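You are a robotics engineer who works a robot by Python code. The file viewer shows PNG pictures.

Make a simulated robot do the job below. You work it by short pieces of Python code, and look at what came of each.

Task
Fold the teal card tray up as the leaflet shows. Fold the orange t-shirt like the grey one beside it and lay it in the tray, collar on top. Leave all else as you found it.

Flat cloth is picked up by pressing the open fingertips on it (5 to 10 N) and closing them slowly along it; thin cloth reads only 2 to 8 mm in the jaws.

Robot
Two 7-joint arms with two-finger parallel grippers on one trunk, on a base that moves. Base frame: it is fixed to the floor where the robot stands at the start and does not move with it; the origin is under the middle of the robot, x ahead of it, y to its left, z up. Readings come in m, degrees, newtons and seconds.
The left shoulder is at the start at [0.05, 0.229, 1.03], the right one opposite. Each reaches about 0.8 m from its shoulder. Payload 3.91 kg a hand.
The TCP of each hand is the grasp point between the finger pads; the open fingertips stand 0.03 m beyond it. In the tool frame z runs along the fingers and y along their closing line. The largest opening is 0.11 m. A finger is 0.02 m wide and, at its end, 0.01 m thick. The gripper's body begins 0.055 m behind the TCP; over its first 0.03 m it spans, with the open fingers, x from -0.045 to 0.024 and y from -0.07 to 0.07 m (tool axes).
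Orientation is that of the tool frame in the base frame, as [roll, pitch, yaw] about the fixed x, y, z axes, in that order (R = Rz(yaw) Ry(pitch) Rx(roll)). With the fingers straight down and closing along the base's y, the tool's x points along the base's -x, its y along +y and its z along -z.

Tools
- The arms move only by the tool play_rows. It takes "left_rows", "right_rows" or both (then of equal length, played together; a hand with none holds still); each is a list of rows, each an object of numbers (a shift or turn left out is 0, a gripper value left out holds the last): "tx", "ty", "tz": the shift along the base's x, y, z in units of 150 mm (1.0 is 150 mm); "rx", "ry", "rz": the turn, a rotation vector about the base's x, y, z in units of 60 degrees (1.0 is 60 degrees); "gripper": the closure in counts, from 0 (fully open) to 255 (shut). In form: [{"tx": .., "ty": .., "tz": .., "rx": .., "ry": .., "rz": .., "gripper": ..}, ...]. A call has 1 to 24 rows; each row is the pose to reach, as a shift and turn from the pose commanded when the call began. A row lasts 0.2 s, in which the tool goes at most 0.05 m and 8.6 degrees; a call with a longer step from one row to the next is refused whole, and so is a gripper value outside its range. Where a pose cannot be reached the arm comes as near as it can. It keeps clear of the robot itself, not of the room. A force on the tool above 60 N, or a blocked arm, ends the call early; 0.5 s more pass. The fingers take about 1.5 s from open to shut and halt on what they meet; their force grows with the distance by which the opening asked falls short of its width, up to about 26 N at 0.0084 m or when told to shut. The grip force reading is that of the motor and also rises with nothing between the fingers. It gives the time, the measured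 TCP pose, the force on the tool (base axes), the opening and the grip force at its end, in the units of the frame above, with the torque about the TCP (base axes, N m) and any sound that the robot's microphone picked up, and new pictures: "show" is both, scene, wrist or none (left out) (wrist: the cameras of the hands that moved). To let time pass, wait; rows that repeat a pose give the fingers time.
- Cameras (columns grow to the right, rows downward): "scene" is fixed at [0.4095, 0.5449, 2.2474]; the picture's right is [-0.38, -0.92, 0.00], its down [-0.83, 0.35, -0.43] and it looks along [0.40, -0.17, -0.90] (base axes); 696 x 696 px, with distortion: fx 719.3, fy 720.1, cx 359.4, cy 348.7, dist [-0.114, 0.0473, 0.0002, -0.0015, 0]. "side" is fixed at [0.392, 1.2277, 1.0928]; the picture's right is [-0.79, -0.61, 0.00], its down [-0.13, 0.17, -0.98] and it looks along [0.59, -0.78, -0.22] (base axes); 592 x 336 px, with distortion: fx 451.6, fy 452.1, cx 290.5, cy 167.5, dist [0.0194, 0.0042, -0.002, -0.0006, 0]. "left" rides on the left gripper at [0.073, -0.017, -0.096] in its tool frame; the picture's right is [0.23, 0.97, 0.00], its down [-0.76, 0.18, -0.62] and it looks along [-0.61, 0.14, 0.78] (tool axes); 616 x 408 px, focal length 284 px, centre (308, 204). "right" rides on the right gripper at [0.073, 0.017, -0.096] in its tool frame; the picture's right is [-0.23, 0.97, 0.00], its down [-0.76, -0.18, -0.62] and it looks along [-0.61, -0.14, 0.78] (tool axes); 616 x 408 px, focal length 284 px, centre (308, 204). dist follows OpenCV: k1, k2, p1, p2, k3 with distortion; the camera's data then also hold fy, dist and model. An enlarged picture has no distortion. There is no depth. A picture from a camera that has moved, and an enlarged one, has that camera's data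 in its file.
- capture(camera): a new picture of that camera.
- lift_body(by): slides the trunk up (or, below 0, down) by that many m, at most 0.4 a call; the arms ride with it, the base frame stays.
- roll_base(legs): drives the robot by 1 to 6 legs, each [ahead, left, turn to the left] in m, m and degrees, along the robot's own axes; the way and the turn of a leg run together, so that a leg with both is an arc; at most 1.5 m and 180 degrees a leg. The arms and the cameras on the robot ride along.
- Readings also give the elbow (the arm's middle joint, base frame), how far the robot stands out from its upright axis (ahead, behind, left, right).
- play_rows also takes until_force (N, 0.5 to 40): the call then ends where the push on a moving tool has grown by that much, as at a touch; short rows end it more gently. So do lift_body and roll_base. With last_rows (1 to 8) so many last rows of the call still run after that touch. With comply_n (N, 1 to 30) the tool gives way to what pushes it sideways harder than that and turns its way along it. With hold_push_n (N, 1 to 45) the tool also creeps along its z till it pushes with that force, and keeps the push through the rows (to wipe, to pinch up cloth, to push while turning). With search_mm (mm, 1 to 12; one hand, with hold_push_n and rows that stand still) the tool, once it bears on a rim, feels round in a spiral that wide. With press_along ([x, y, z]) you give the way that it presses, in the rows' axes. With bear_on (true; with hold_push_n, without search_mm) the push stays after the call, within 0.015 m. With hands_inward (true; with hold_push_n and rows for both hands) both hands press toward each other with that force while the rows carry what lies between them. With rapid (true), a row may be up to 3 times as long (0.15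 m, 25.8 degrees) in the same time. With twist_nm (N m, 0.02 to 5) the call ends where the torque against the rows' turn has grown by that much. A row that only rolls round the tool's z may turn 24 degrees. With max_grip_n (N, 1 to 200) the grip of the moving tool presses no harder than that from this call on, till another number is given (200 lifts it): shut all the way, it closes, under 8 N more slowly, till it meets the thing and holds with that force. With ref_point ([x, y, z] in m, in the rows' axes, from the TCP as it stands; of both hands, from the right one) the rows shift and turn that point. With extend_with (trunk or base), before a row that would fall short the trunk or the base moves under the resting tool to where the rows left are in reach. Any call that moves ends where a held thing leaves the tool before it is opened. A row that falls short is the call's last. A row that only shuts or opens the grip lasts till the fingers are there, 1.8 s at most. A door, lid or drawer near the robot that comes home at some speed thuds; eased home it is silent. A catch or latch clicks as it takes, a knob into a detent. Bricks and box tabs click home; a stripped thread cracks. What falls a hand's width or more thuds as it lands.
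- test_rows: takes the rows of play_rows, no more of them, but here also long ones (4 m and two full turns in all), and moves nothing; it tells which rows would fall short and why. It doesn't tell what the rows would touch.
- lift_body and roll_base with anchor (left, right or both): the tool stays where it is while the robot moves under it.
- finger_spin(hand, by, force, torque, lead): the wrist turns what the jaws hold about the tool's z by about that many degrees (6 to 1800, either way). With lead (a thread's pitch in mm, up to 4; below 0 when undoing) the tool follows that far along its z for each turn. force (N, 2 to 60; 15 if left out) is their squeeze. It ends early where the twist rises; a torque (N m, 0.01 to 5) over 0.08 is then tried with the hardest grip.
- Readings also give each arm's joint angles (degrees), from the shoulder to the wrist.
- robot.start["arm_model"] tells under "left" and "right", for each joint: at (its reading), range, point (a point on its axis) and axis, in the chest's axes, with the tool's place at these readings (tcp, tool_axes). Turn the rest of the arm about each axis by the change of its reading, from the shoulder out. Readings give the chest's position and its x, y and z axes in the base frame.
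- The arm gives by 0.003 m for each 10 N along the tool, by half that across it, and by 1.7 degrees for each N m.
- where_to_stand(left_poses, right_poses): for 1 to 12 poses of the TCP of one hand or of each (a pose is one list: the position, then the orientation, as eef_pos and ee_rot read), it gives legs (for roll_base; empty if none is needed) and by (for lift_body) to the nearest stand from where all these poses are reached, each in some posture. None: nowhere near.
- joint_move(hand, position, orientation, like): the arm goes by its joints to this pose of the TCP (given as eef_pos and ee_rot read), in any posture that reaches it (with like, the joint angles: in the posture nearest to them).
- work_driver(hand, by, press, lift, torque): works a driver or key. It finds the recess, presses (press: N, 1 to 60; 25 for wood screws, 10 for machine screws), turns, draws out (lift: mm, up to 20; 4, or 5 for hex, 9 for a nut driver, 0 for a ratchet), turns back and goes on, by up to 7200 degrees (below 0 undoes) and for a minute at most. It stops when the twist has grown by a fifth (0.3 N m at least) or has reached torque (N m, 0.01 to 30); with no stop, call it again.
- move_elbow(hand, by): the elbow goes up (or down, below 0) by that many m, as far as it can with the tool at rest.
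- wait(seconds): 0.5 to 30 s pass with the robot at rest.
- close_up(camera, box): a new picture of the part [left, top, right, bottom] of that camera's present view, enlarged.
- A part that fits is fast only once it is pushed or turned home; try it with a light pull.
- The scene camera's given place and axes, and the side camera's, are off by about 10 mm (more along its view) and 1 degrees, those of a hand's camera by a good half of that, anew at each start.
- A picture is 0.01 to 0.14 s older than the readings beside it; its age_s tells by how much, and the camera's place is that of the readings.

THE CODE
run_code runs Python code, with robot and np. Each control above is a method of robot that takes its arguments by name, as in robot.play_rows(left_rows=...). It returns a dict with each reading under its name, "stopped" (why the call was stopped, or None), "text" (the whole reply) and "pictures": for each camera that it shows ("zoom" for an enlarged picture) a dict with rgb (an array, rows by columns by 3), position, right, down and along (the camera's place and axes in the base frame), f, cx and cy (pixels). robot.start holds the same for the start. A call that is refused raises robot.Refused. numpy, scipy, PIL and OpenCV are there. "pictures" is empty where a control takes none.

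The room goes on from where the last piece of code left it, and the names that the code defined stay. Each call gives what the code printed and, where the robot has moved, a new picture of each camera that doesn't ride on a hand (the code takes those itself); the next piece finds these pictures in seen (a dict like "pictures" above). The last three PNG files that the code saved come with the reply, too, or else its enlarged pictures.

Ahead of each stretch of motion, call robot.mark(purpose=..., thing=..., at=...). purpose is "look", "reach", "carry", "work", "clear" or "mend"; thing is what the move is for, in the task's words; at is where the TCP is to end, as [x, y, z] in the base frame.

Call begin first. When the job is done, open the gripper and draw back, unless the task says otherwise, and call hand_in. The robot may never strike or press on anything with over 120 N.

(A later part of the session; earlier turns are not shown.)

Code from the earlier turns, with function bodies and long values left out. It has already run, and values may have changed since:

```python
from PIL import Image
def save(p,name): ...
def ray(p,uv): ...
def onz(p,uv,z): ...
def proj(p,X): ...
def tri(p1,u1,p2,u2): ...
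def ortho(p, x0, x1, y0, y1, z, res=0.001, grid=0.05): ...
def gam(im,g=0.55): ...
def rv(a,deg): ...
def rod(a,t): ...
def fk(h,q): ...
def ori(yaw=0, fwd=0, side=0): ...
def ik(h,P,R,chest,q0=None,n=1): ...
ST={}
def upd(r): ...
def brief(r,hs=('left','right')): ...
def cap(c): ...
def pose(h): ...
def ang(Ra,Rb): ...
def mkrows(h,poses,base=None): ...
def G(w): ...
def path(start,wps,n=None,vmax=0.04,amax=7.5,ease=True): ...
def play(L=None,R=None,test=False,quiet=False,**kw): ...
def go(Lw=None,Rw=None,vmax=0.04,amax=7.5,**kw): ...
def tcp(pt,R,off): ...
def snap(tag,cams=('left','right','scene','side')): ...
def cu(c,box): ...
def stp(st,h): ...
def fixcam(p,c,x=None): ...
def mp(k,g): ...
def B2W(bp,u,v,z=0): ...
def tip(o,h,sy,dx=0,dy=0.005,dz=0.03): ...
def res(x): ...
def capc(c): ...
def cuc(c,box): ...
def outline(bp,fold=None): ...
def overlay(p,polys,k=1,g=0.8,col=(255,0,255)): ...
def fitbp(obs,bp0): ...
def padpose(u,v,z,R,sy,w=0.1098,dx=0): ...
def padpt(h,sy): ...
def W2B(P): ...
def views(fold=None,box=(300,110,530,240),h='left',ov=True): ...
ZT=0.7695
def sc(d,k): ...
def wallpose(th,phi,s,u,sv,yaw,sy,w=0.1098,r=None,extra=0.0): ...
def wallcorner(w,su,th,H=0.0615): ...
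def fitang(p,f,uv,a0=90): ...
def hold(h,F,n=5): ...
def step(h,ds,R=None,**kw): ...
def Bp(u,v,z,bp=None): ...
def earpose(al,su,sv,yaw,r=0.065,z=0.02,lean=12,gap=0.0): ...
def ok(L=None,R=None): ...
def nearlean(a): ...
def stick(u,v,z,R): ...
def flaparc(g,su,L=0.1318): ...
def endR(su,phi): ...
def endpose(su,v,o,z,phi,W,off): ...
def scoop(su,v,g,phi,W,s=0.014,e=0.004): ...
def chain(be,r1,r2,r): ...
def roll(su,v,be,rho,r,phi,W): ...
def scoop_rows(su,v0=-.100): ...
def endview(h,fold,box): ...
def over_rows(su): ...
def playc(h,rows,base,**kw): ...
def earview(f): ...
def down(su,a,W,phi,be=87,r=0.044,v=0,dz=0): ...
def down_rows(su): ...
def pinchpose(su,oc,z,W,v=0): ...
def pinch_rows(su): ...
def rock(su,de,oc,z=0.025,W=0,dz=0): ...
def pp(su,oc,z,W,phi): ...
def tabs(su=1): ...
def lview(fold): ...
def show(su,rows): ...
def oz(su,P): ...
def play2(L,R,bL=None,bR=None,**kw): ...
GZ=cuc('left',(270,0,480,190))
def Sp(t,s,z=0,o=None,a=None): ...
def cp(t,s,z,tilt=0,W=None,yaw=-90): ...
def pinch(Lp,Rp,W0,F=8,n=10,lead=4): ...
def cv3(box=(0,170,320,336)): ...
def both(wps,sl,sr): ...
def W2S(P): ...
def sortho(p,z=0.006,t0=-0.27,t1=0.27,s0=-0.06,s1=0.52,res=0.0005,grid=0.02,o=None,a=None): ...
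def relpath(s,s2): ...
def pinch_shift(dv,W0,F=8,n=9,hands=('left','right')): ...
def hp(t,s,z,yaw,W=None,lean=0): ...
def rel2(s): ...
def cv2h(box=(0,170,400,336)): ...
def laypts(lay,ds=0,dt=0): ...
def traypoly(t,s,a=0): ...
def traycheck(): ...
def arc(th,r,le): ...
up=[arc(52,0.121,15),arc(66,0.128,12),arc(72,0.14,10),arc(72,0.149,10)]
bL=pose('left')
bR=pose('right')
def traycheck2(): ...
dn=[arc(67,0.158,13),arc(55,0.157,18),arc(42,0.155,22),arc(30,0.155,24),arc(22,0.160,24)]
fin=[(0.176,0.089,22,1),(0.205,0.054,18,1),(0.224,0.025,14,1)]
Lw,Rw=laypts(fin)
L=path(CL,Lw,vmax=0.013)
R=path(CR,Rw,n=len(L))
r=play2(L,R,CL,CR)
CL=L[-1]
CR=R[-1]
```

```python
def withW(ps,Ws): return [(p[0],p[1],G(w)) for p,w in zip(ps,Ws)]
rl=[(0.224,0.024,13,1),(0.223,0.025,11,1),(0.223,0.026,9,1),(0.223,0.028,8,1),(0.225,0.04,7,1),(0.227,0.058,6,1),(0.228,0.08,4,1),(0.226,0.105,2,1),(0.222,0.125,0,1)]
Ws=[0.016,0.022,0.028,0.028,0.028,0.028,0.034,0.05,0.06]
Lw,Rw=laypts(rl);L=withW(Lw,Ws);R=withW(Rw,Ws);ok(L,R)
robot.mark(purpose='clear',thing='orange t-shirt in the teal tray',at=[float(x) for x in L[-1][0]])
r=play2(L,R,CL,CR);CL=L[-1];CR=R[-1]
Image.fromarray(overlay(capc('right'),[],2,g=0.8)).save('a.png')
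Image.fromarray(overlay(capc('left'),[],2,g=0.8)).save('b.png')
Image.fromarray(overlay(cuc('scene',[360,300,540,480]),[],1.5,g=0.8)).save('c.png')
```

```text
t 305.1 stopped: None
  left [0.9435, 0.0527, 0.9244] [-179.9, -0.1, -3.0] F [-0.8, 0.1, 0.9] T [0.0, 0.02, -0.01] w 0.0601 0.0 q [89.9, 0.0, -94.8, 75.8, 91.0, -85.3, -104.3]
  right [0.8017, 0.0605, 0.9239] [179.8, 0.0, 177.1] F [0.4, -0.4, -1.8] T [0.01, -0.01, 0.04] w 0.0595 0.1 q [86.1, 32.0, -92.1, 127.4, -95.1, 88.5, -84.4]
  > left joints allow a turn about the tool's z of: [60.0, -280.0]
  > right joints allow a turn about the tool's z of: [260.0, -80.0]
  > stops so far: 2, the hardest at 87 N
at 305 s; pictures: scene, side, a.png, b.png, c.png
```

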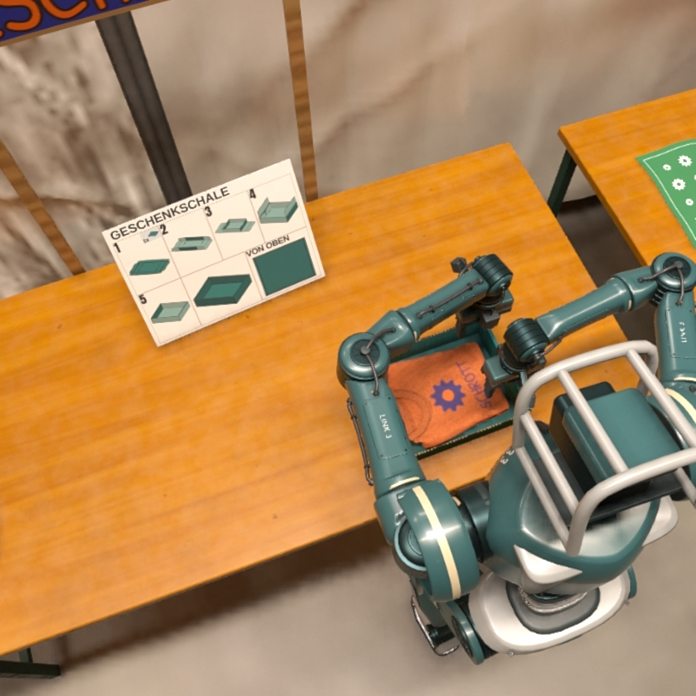

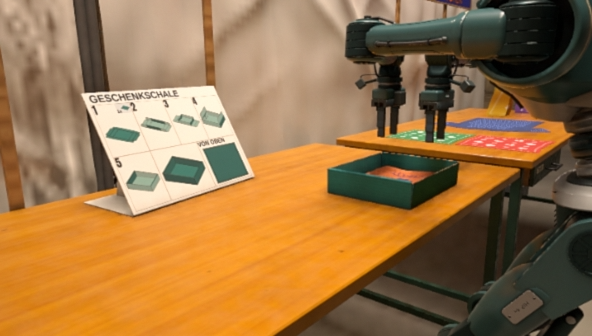

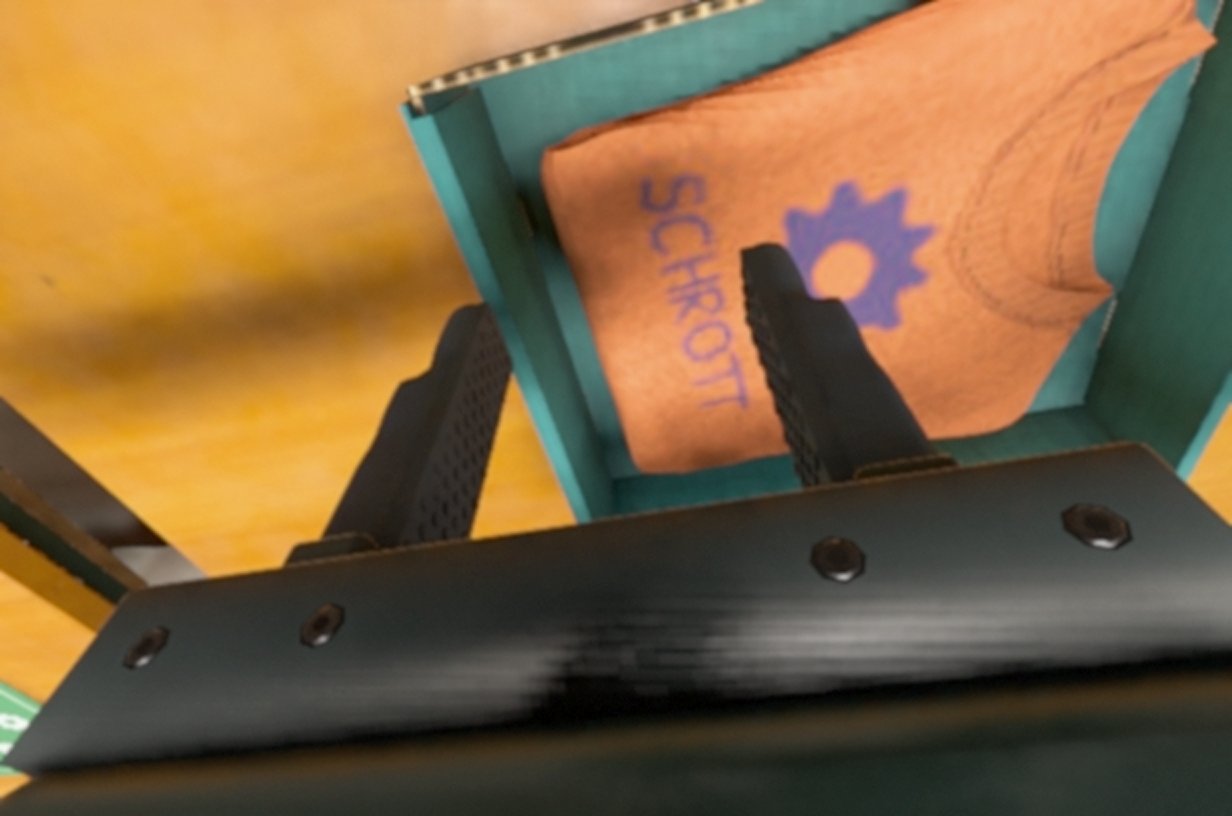

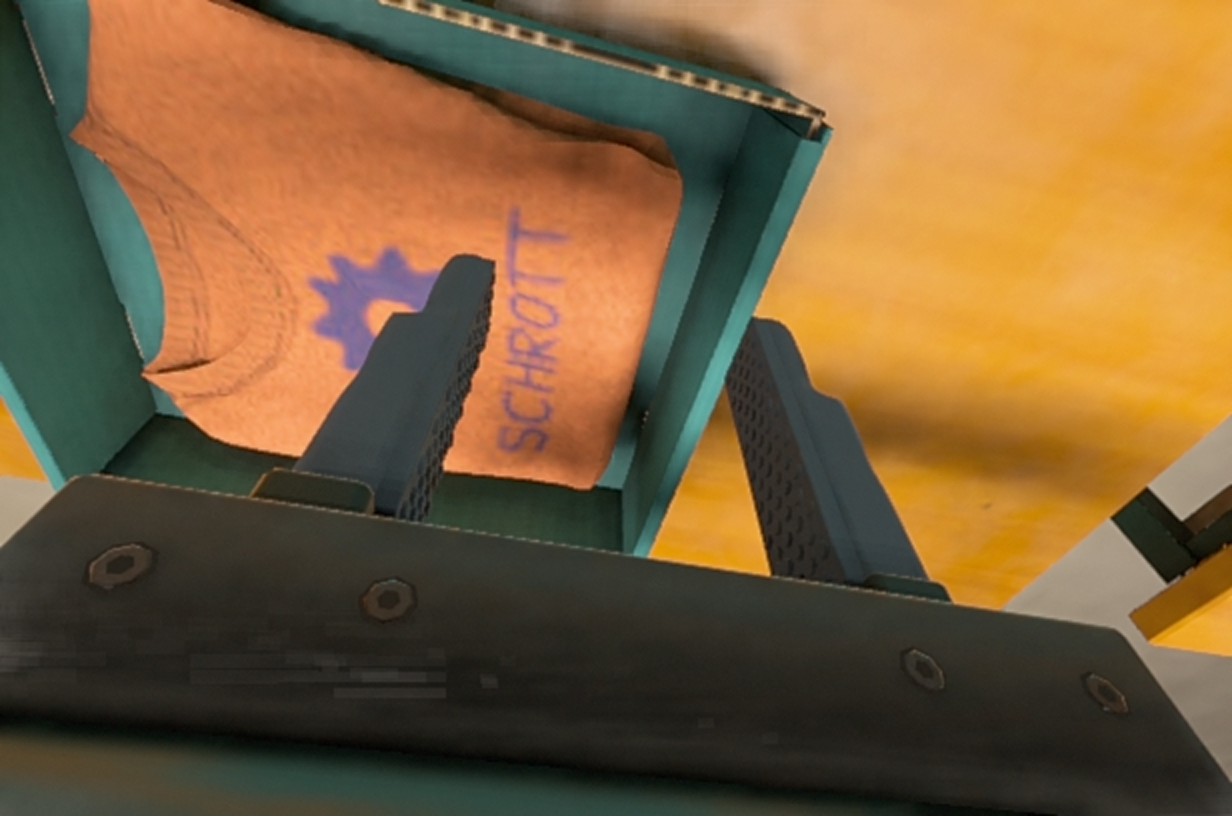

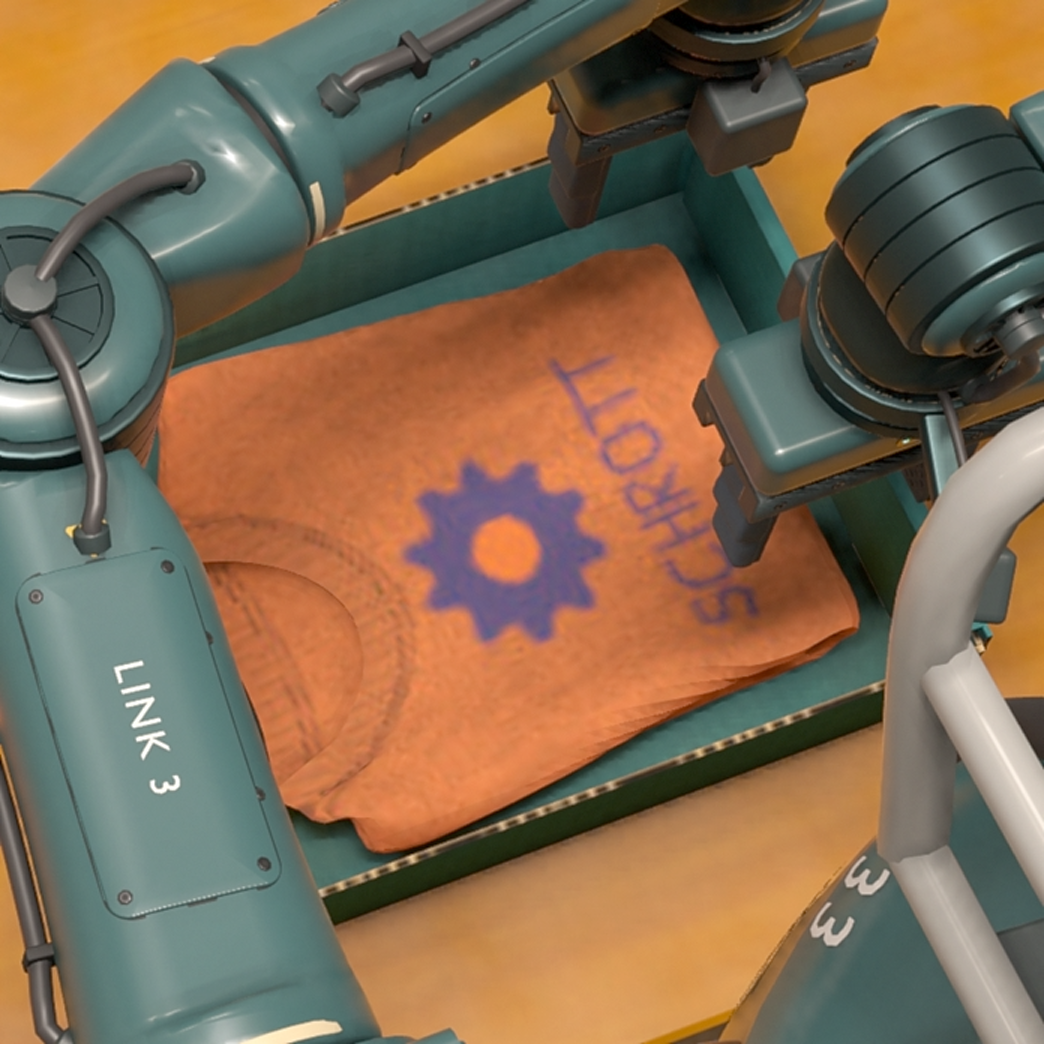

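```python
pl=capc('left');pr=capc('right');A=cuc('scene',[360,300,540,480])
for n,a,b in [('fold near corner',(545,152),(595,488)),('fold far corner',(640,470),(682,178)),('collar tip near',(1217,42),(141,374)),('collar tip far',(1113,291),(70,136)),('S',(675,192),(522,436)),('last T',(744,392),(517,232))]:
    P,e=tri(pr,np.array([a])/2,pl,np.array([b])/2);print(n,W2S(P).round(3),round(e,4))
P,e=tri(pr,np.array([(843,270)])/2,A,np.array([(507,548)])/1.5);print('gear',W2S(P).round(3),e)
k=dict(z=0.024,t0=-0.31,t1=-0.01,s0=-0.58,s1=-0.24,res=0.0004,grid=0.02)
Image.fromarray(sortho(A,**k)).save('a.png')
# the grey one, from the picture taken earlier, at the same scale
Image.fromarray(gam(ortho(GZ,0.88,1.18,1.06,1.40,ZT+0.02,res=0.0004,grid=0.02),1.2)).save('b.png')
```

```text
fold near corner [-0.25  -0.524  0.034] 0.0047
fold far corner [-0.082 -0.522  0.032] 0.0043
collar tip near [-0.232 -0.296  0.027] 0.0042
collar tip far [-0.128 -0.288  0.011] 0.0044
S [-0.225 -0.48   0.031] 0.0046
last T [-0.119 -0.464  0.027] 0.007
gear [-0.174 -0.414  0.027] 0.0017947784591378375
at 305 s; pictures: a.png, b.png
```

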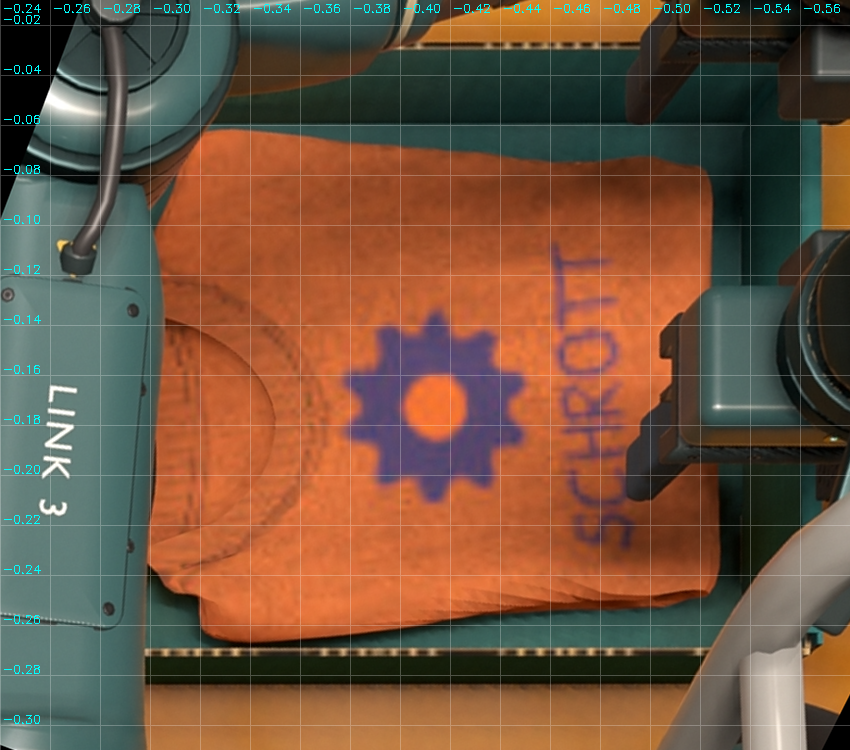

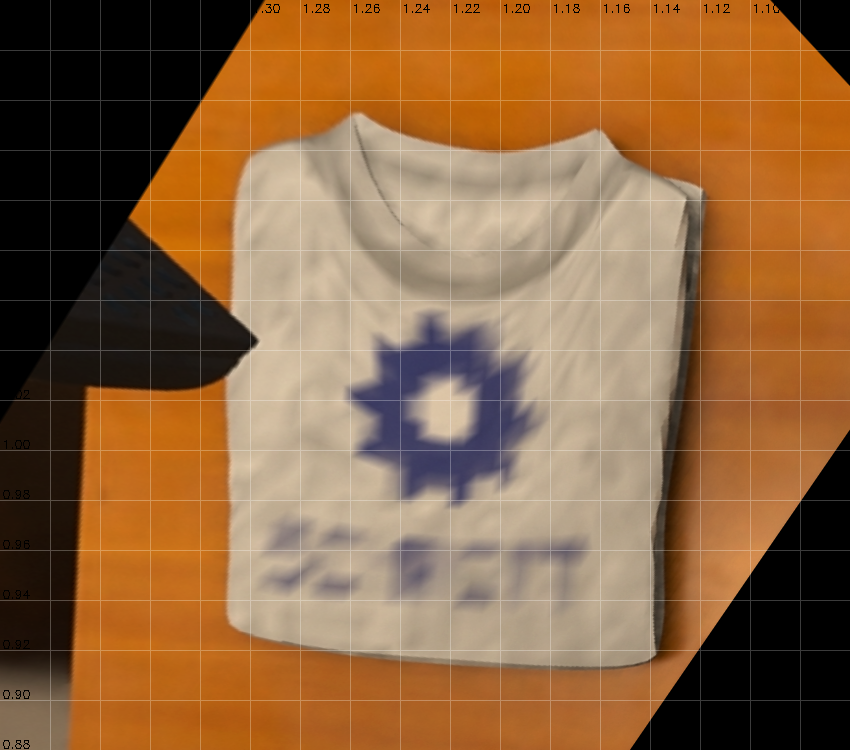

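```python
Lw=[hp(-0.10,-0.42,0.18,-170,0.11),hp(-0.17,-0.13,0.23,-125,0.11)]
Rw=[hp(-0.235,-0.56,0.17,-8,0.11),hp(-0.23,-0.73,0.22,-35,0.11)]
L=path(CL,Lw,vmax=0.035);R=path(CR,Rw,n=len(L));print(len(L));ok(L,R)
robot.mark(purpose='clear',thing='orange t-shirt in the teal tray',at=[float(x) for x in L[-1][0]])
r=play2(L,R,CL,CR);CL=L[-1];CR=R[-1]
Image.fromarray(overlay(cuc('scene',[355,300,545,490]),[],1.5,g=0.8)).save('a.png')
Image.fromarray(overlay(cuc('side',(310,135,480,232)),[],2,g=0.7)).save('b.png')
Image.fromarray(overlay(capc('left'),[],2,g=0.8)).save('c.png')
```

```text
14
t 308.4 stopped: None
  left [0.8842, 0.4274, 1.0299] [179.9, 0.2, 52.0] F [1.1, -0.1, -0.5] T [0.0, -0.02, 0.01] w 0.11 0.0 q [102.4, 70.0, -89.2, 119.9, 100.1, -98.5, -74.4]
  right [0.7929, -0.1667, 1.0197] [179.8, 0.1, 141.9] F [-0.1, 0.0, 0.8] T [-0.03, -0.03, 0.02] w 0.11 0.0 q [94.7, 79.5, -80.1, 132.5, -79.4, 99.9, -90.8]
  > left joints allow a turn about the tool's z of: [90.0, -240.0]
  > right joints allow a turn about the tool's z of: [260.0, -80.0]
  > stops so far: 2, the hardest at 87 N
at 308 s; pictures: scene, side, a.png, b.png, c.png
```

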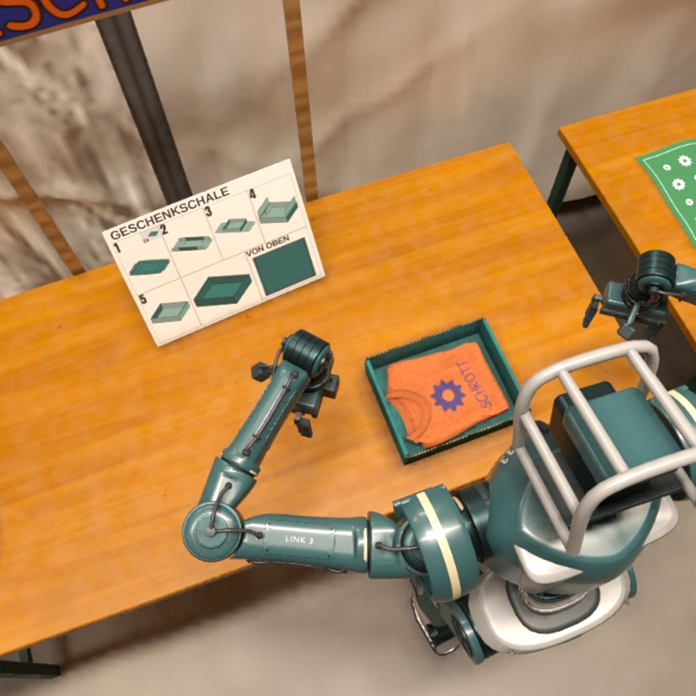

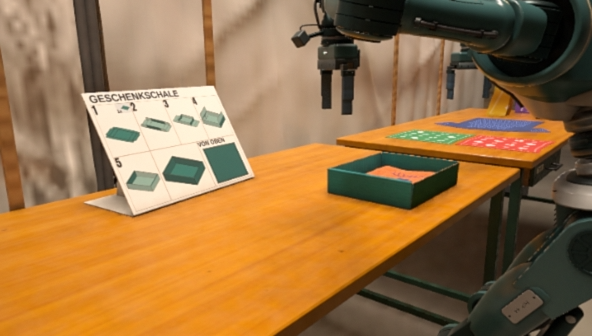

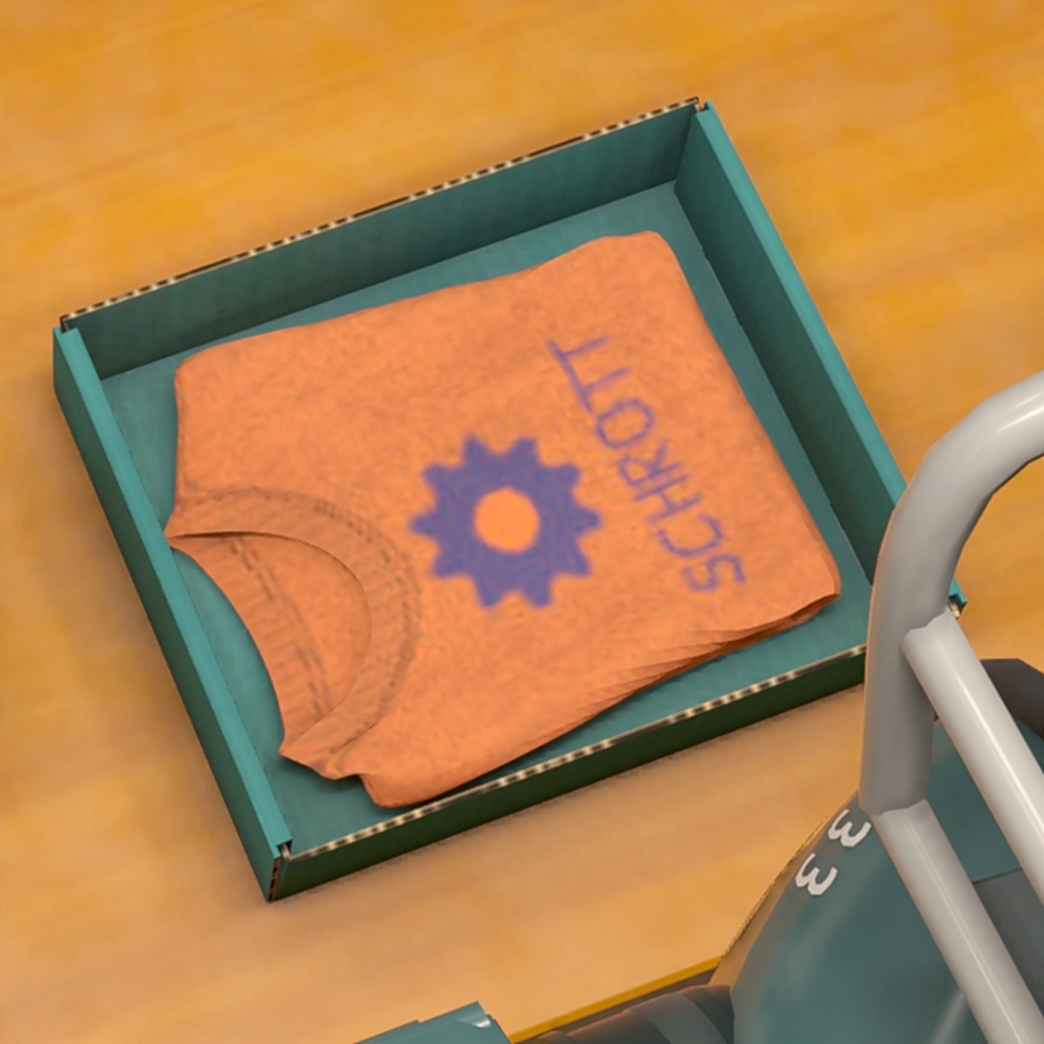

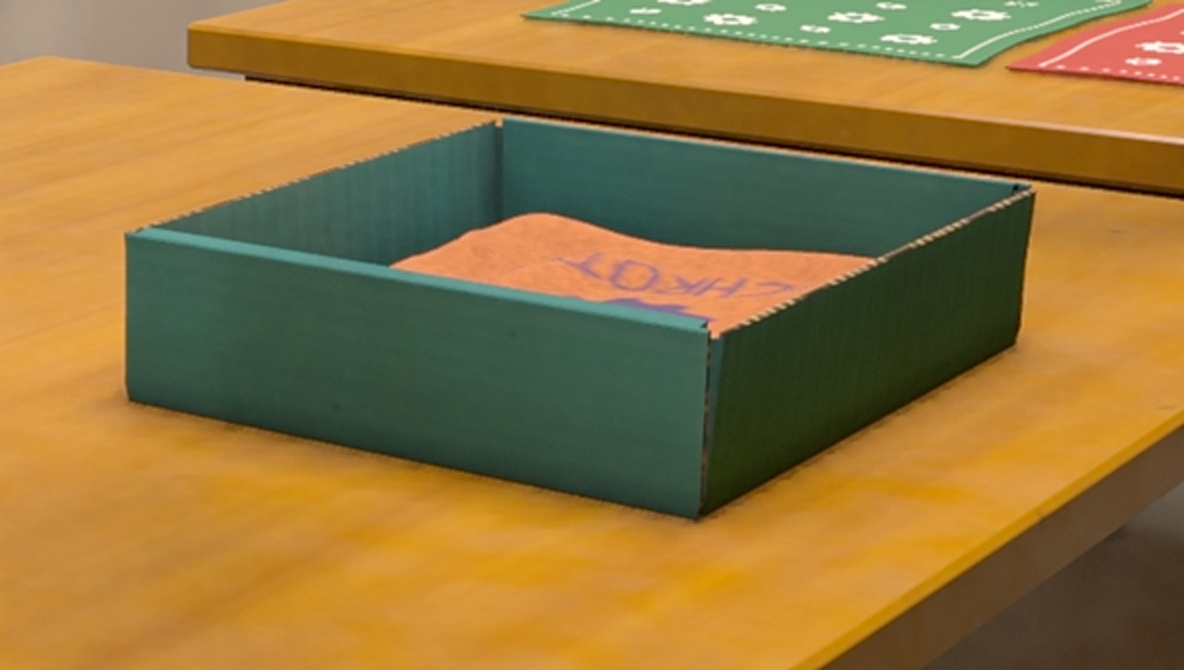

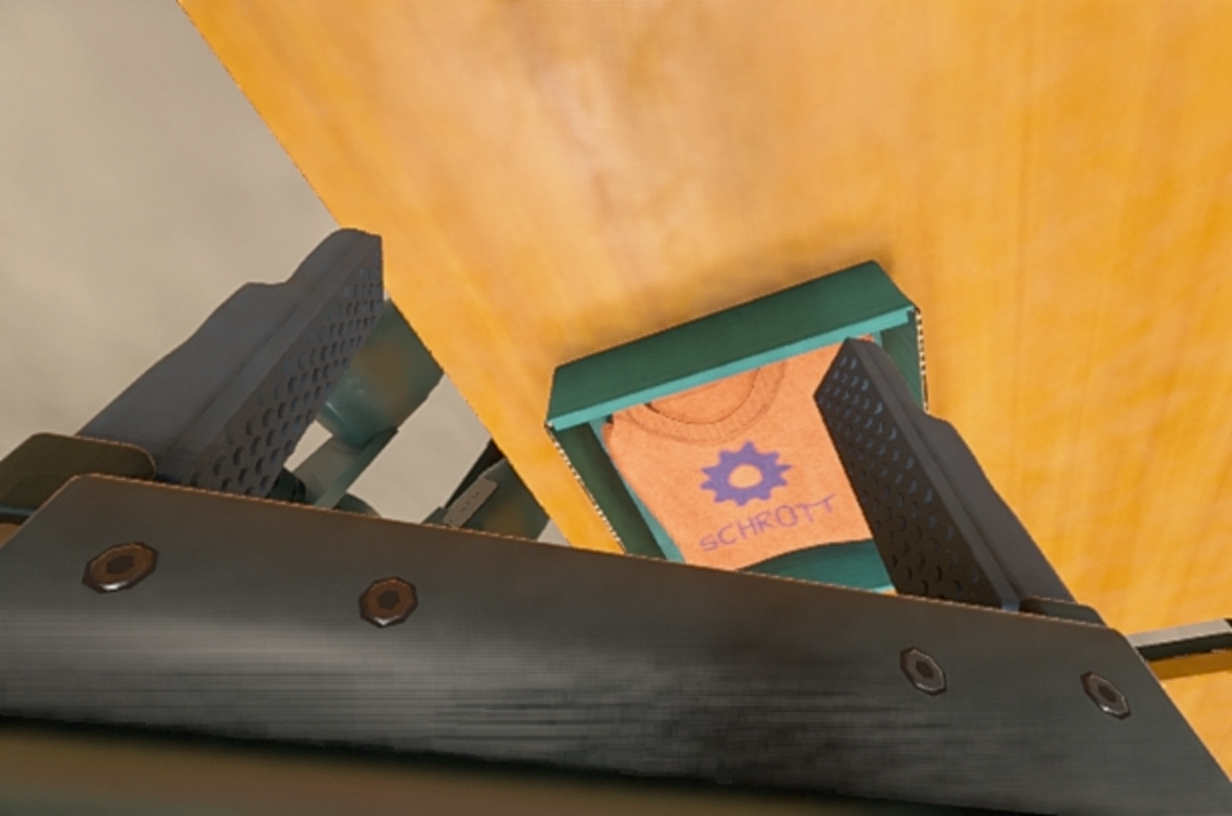

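```python
Image.fromarray(overlay(cuc('scene',[95,145,335,360]),[],1.5,g=1.0)).save('a.png')
s0=robot.start['pictures']['scene']['rgb'];s1=cap('scene')['rgb']
Image.fromarray(np.hstack([s0,s1])).save('b.png')
Image.fromarray(overlay(capc('right'),[],2,g=0.8)).save('c.png')
```

```text
at 308 s; pictures: a.png, b.png, c.png
```

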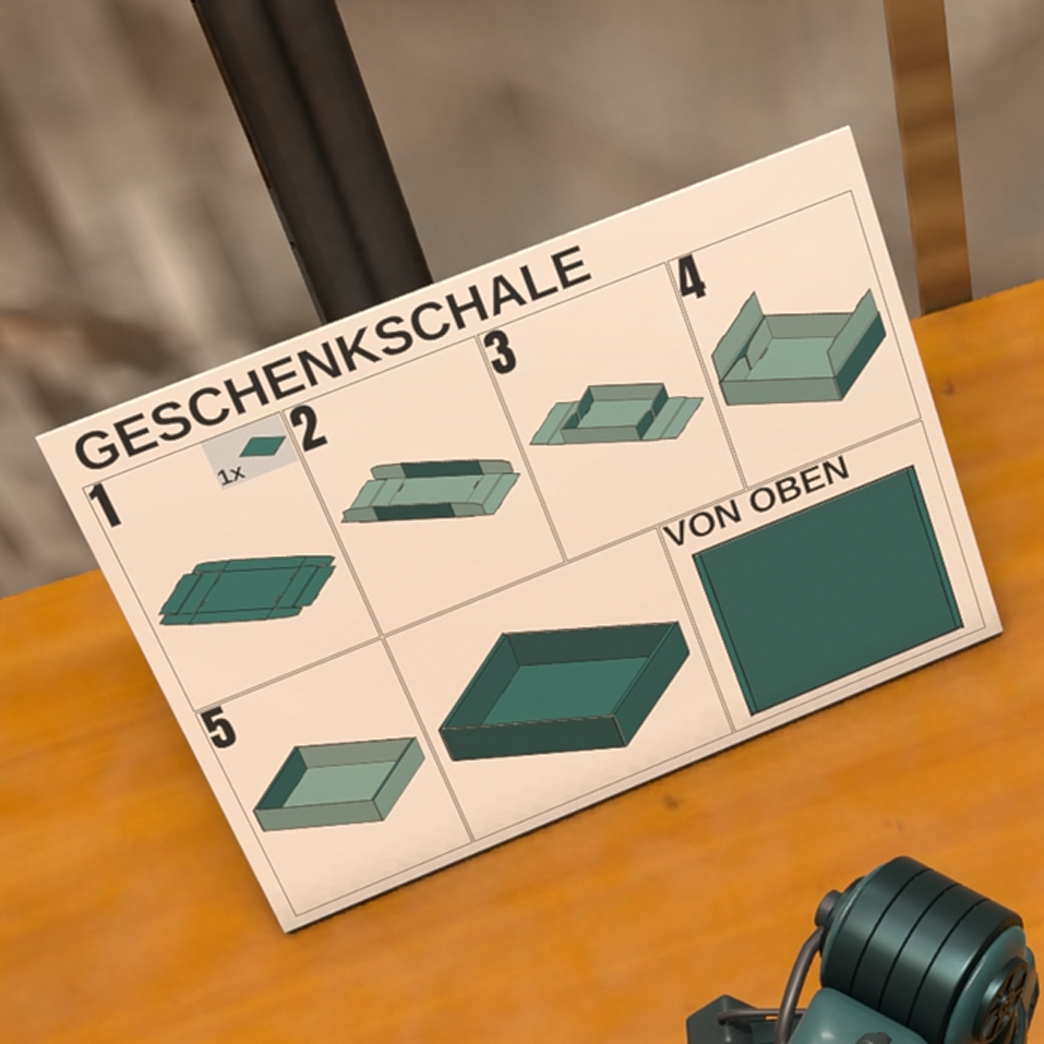

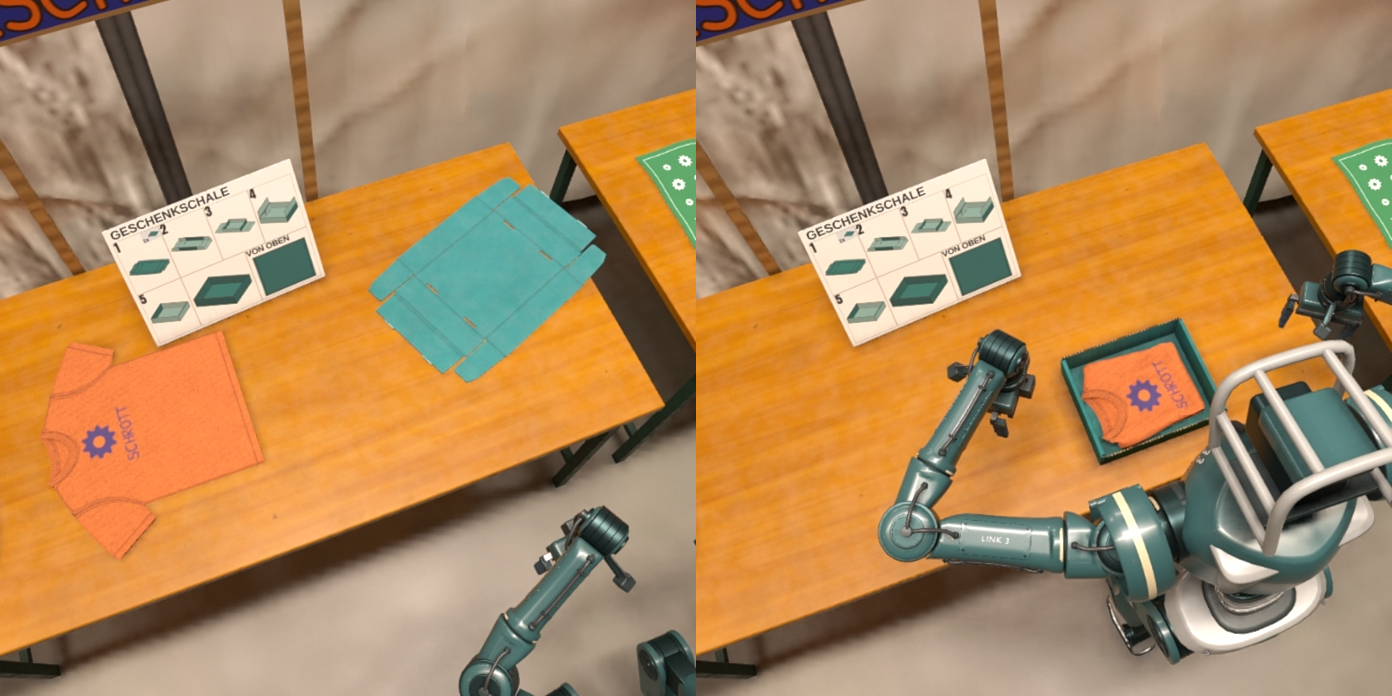

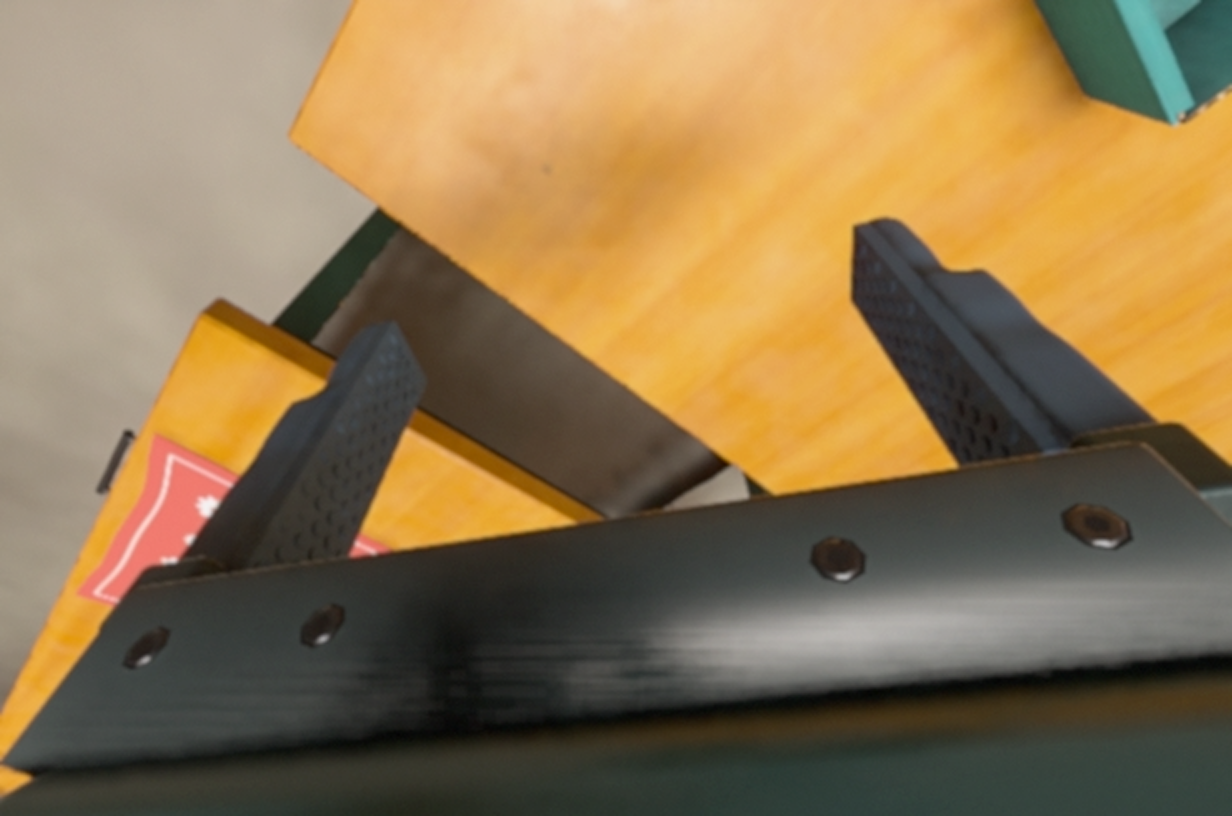

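Request:
hand_in()

```text
Handed in.
```

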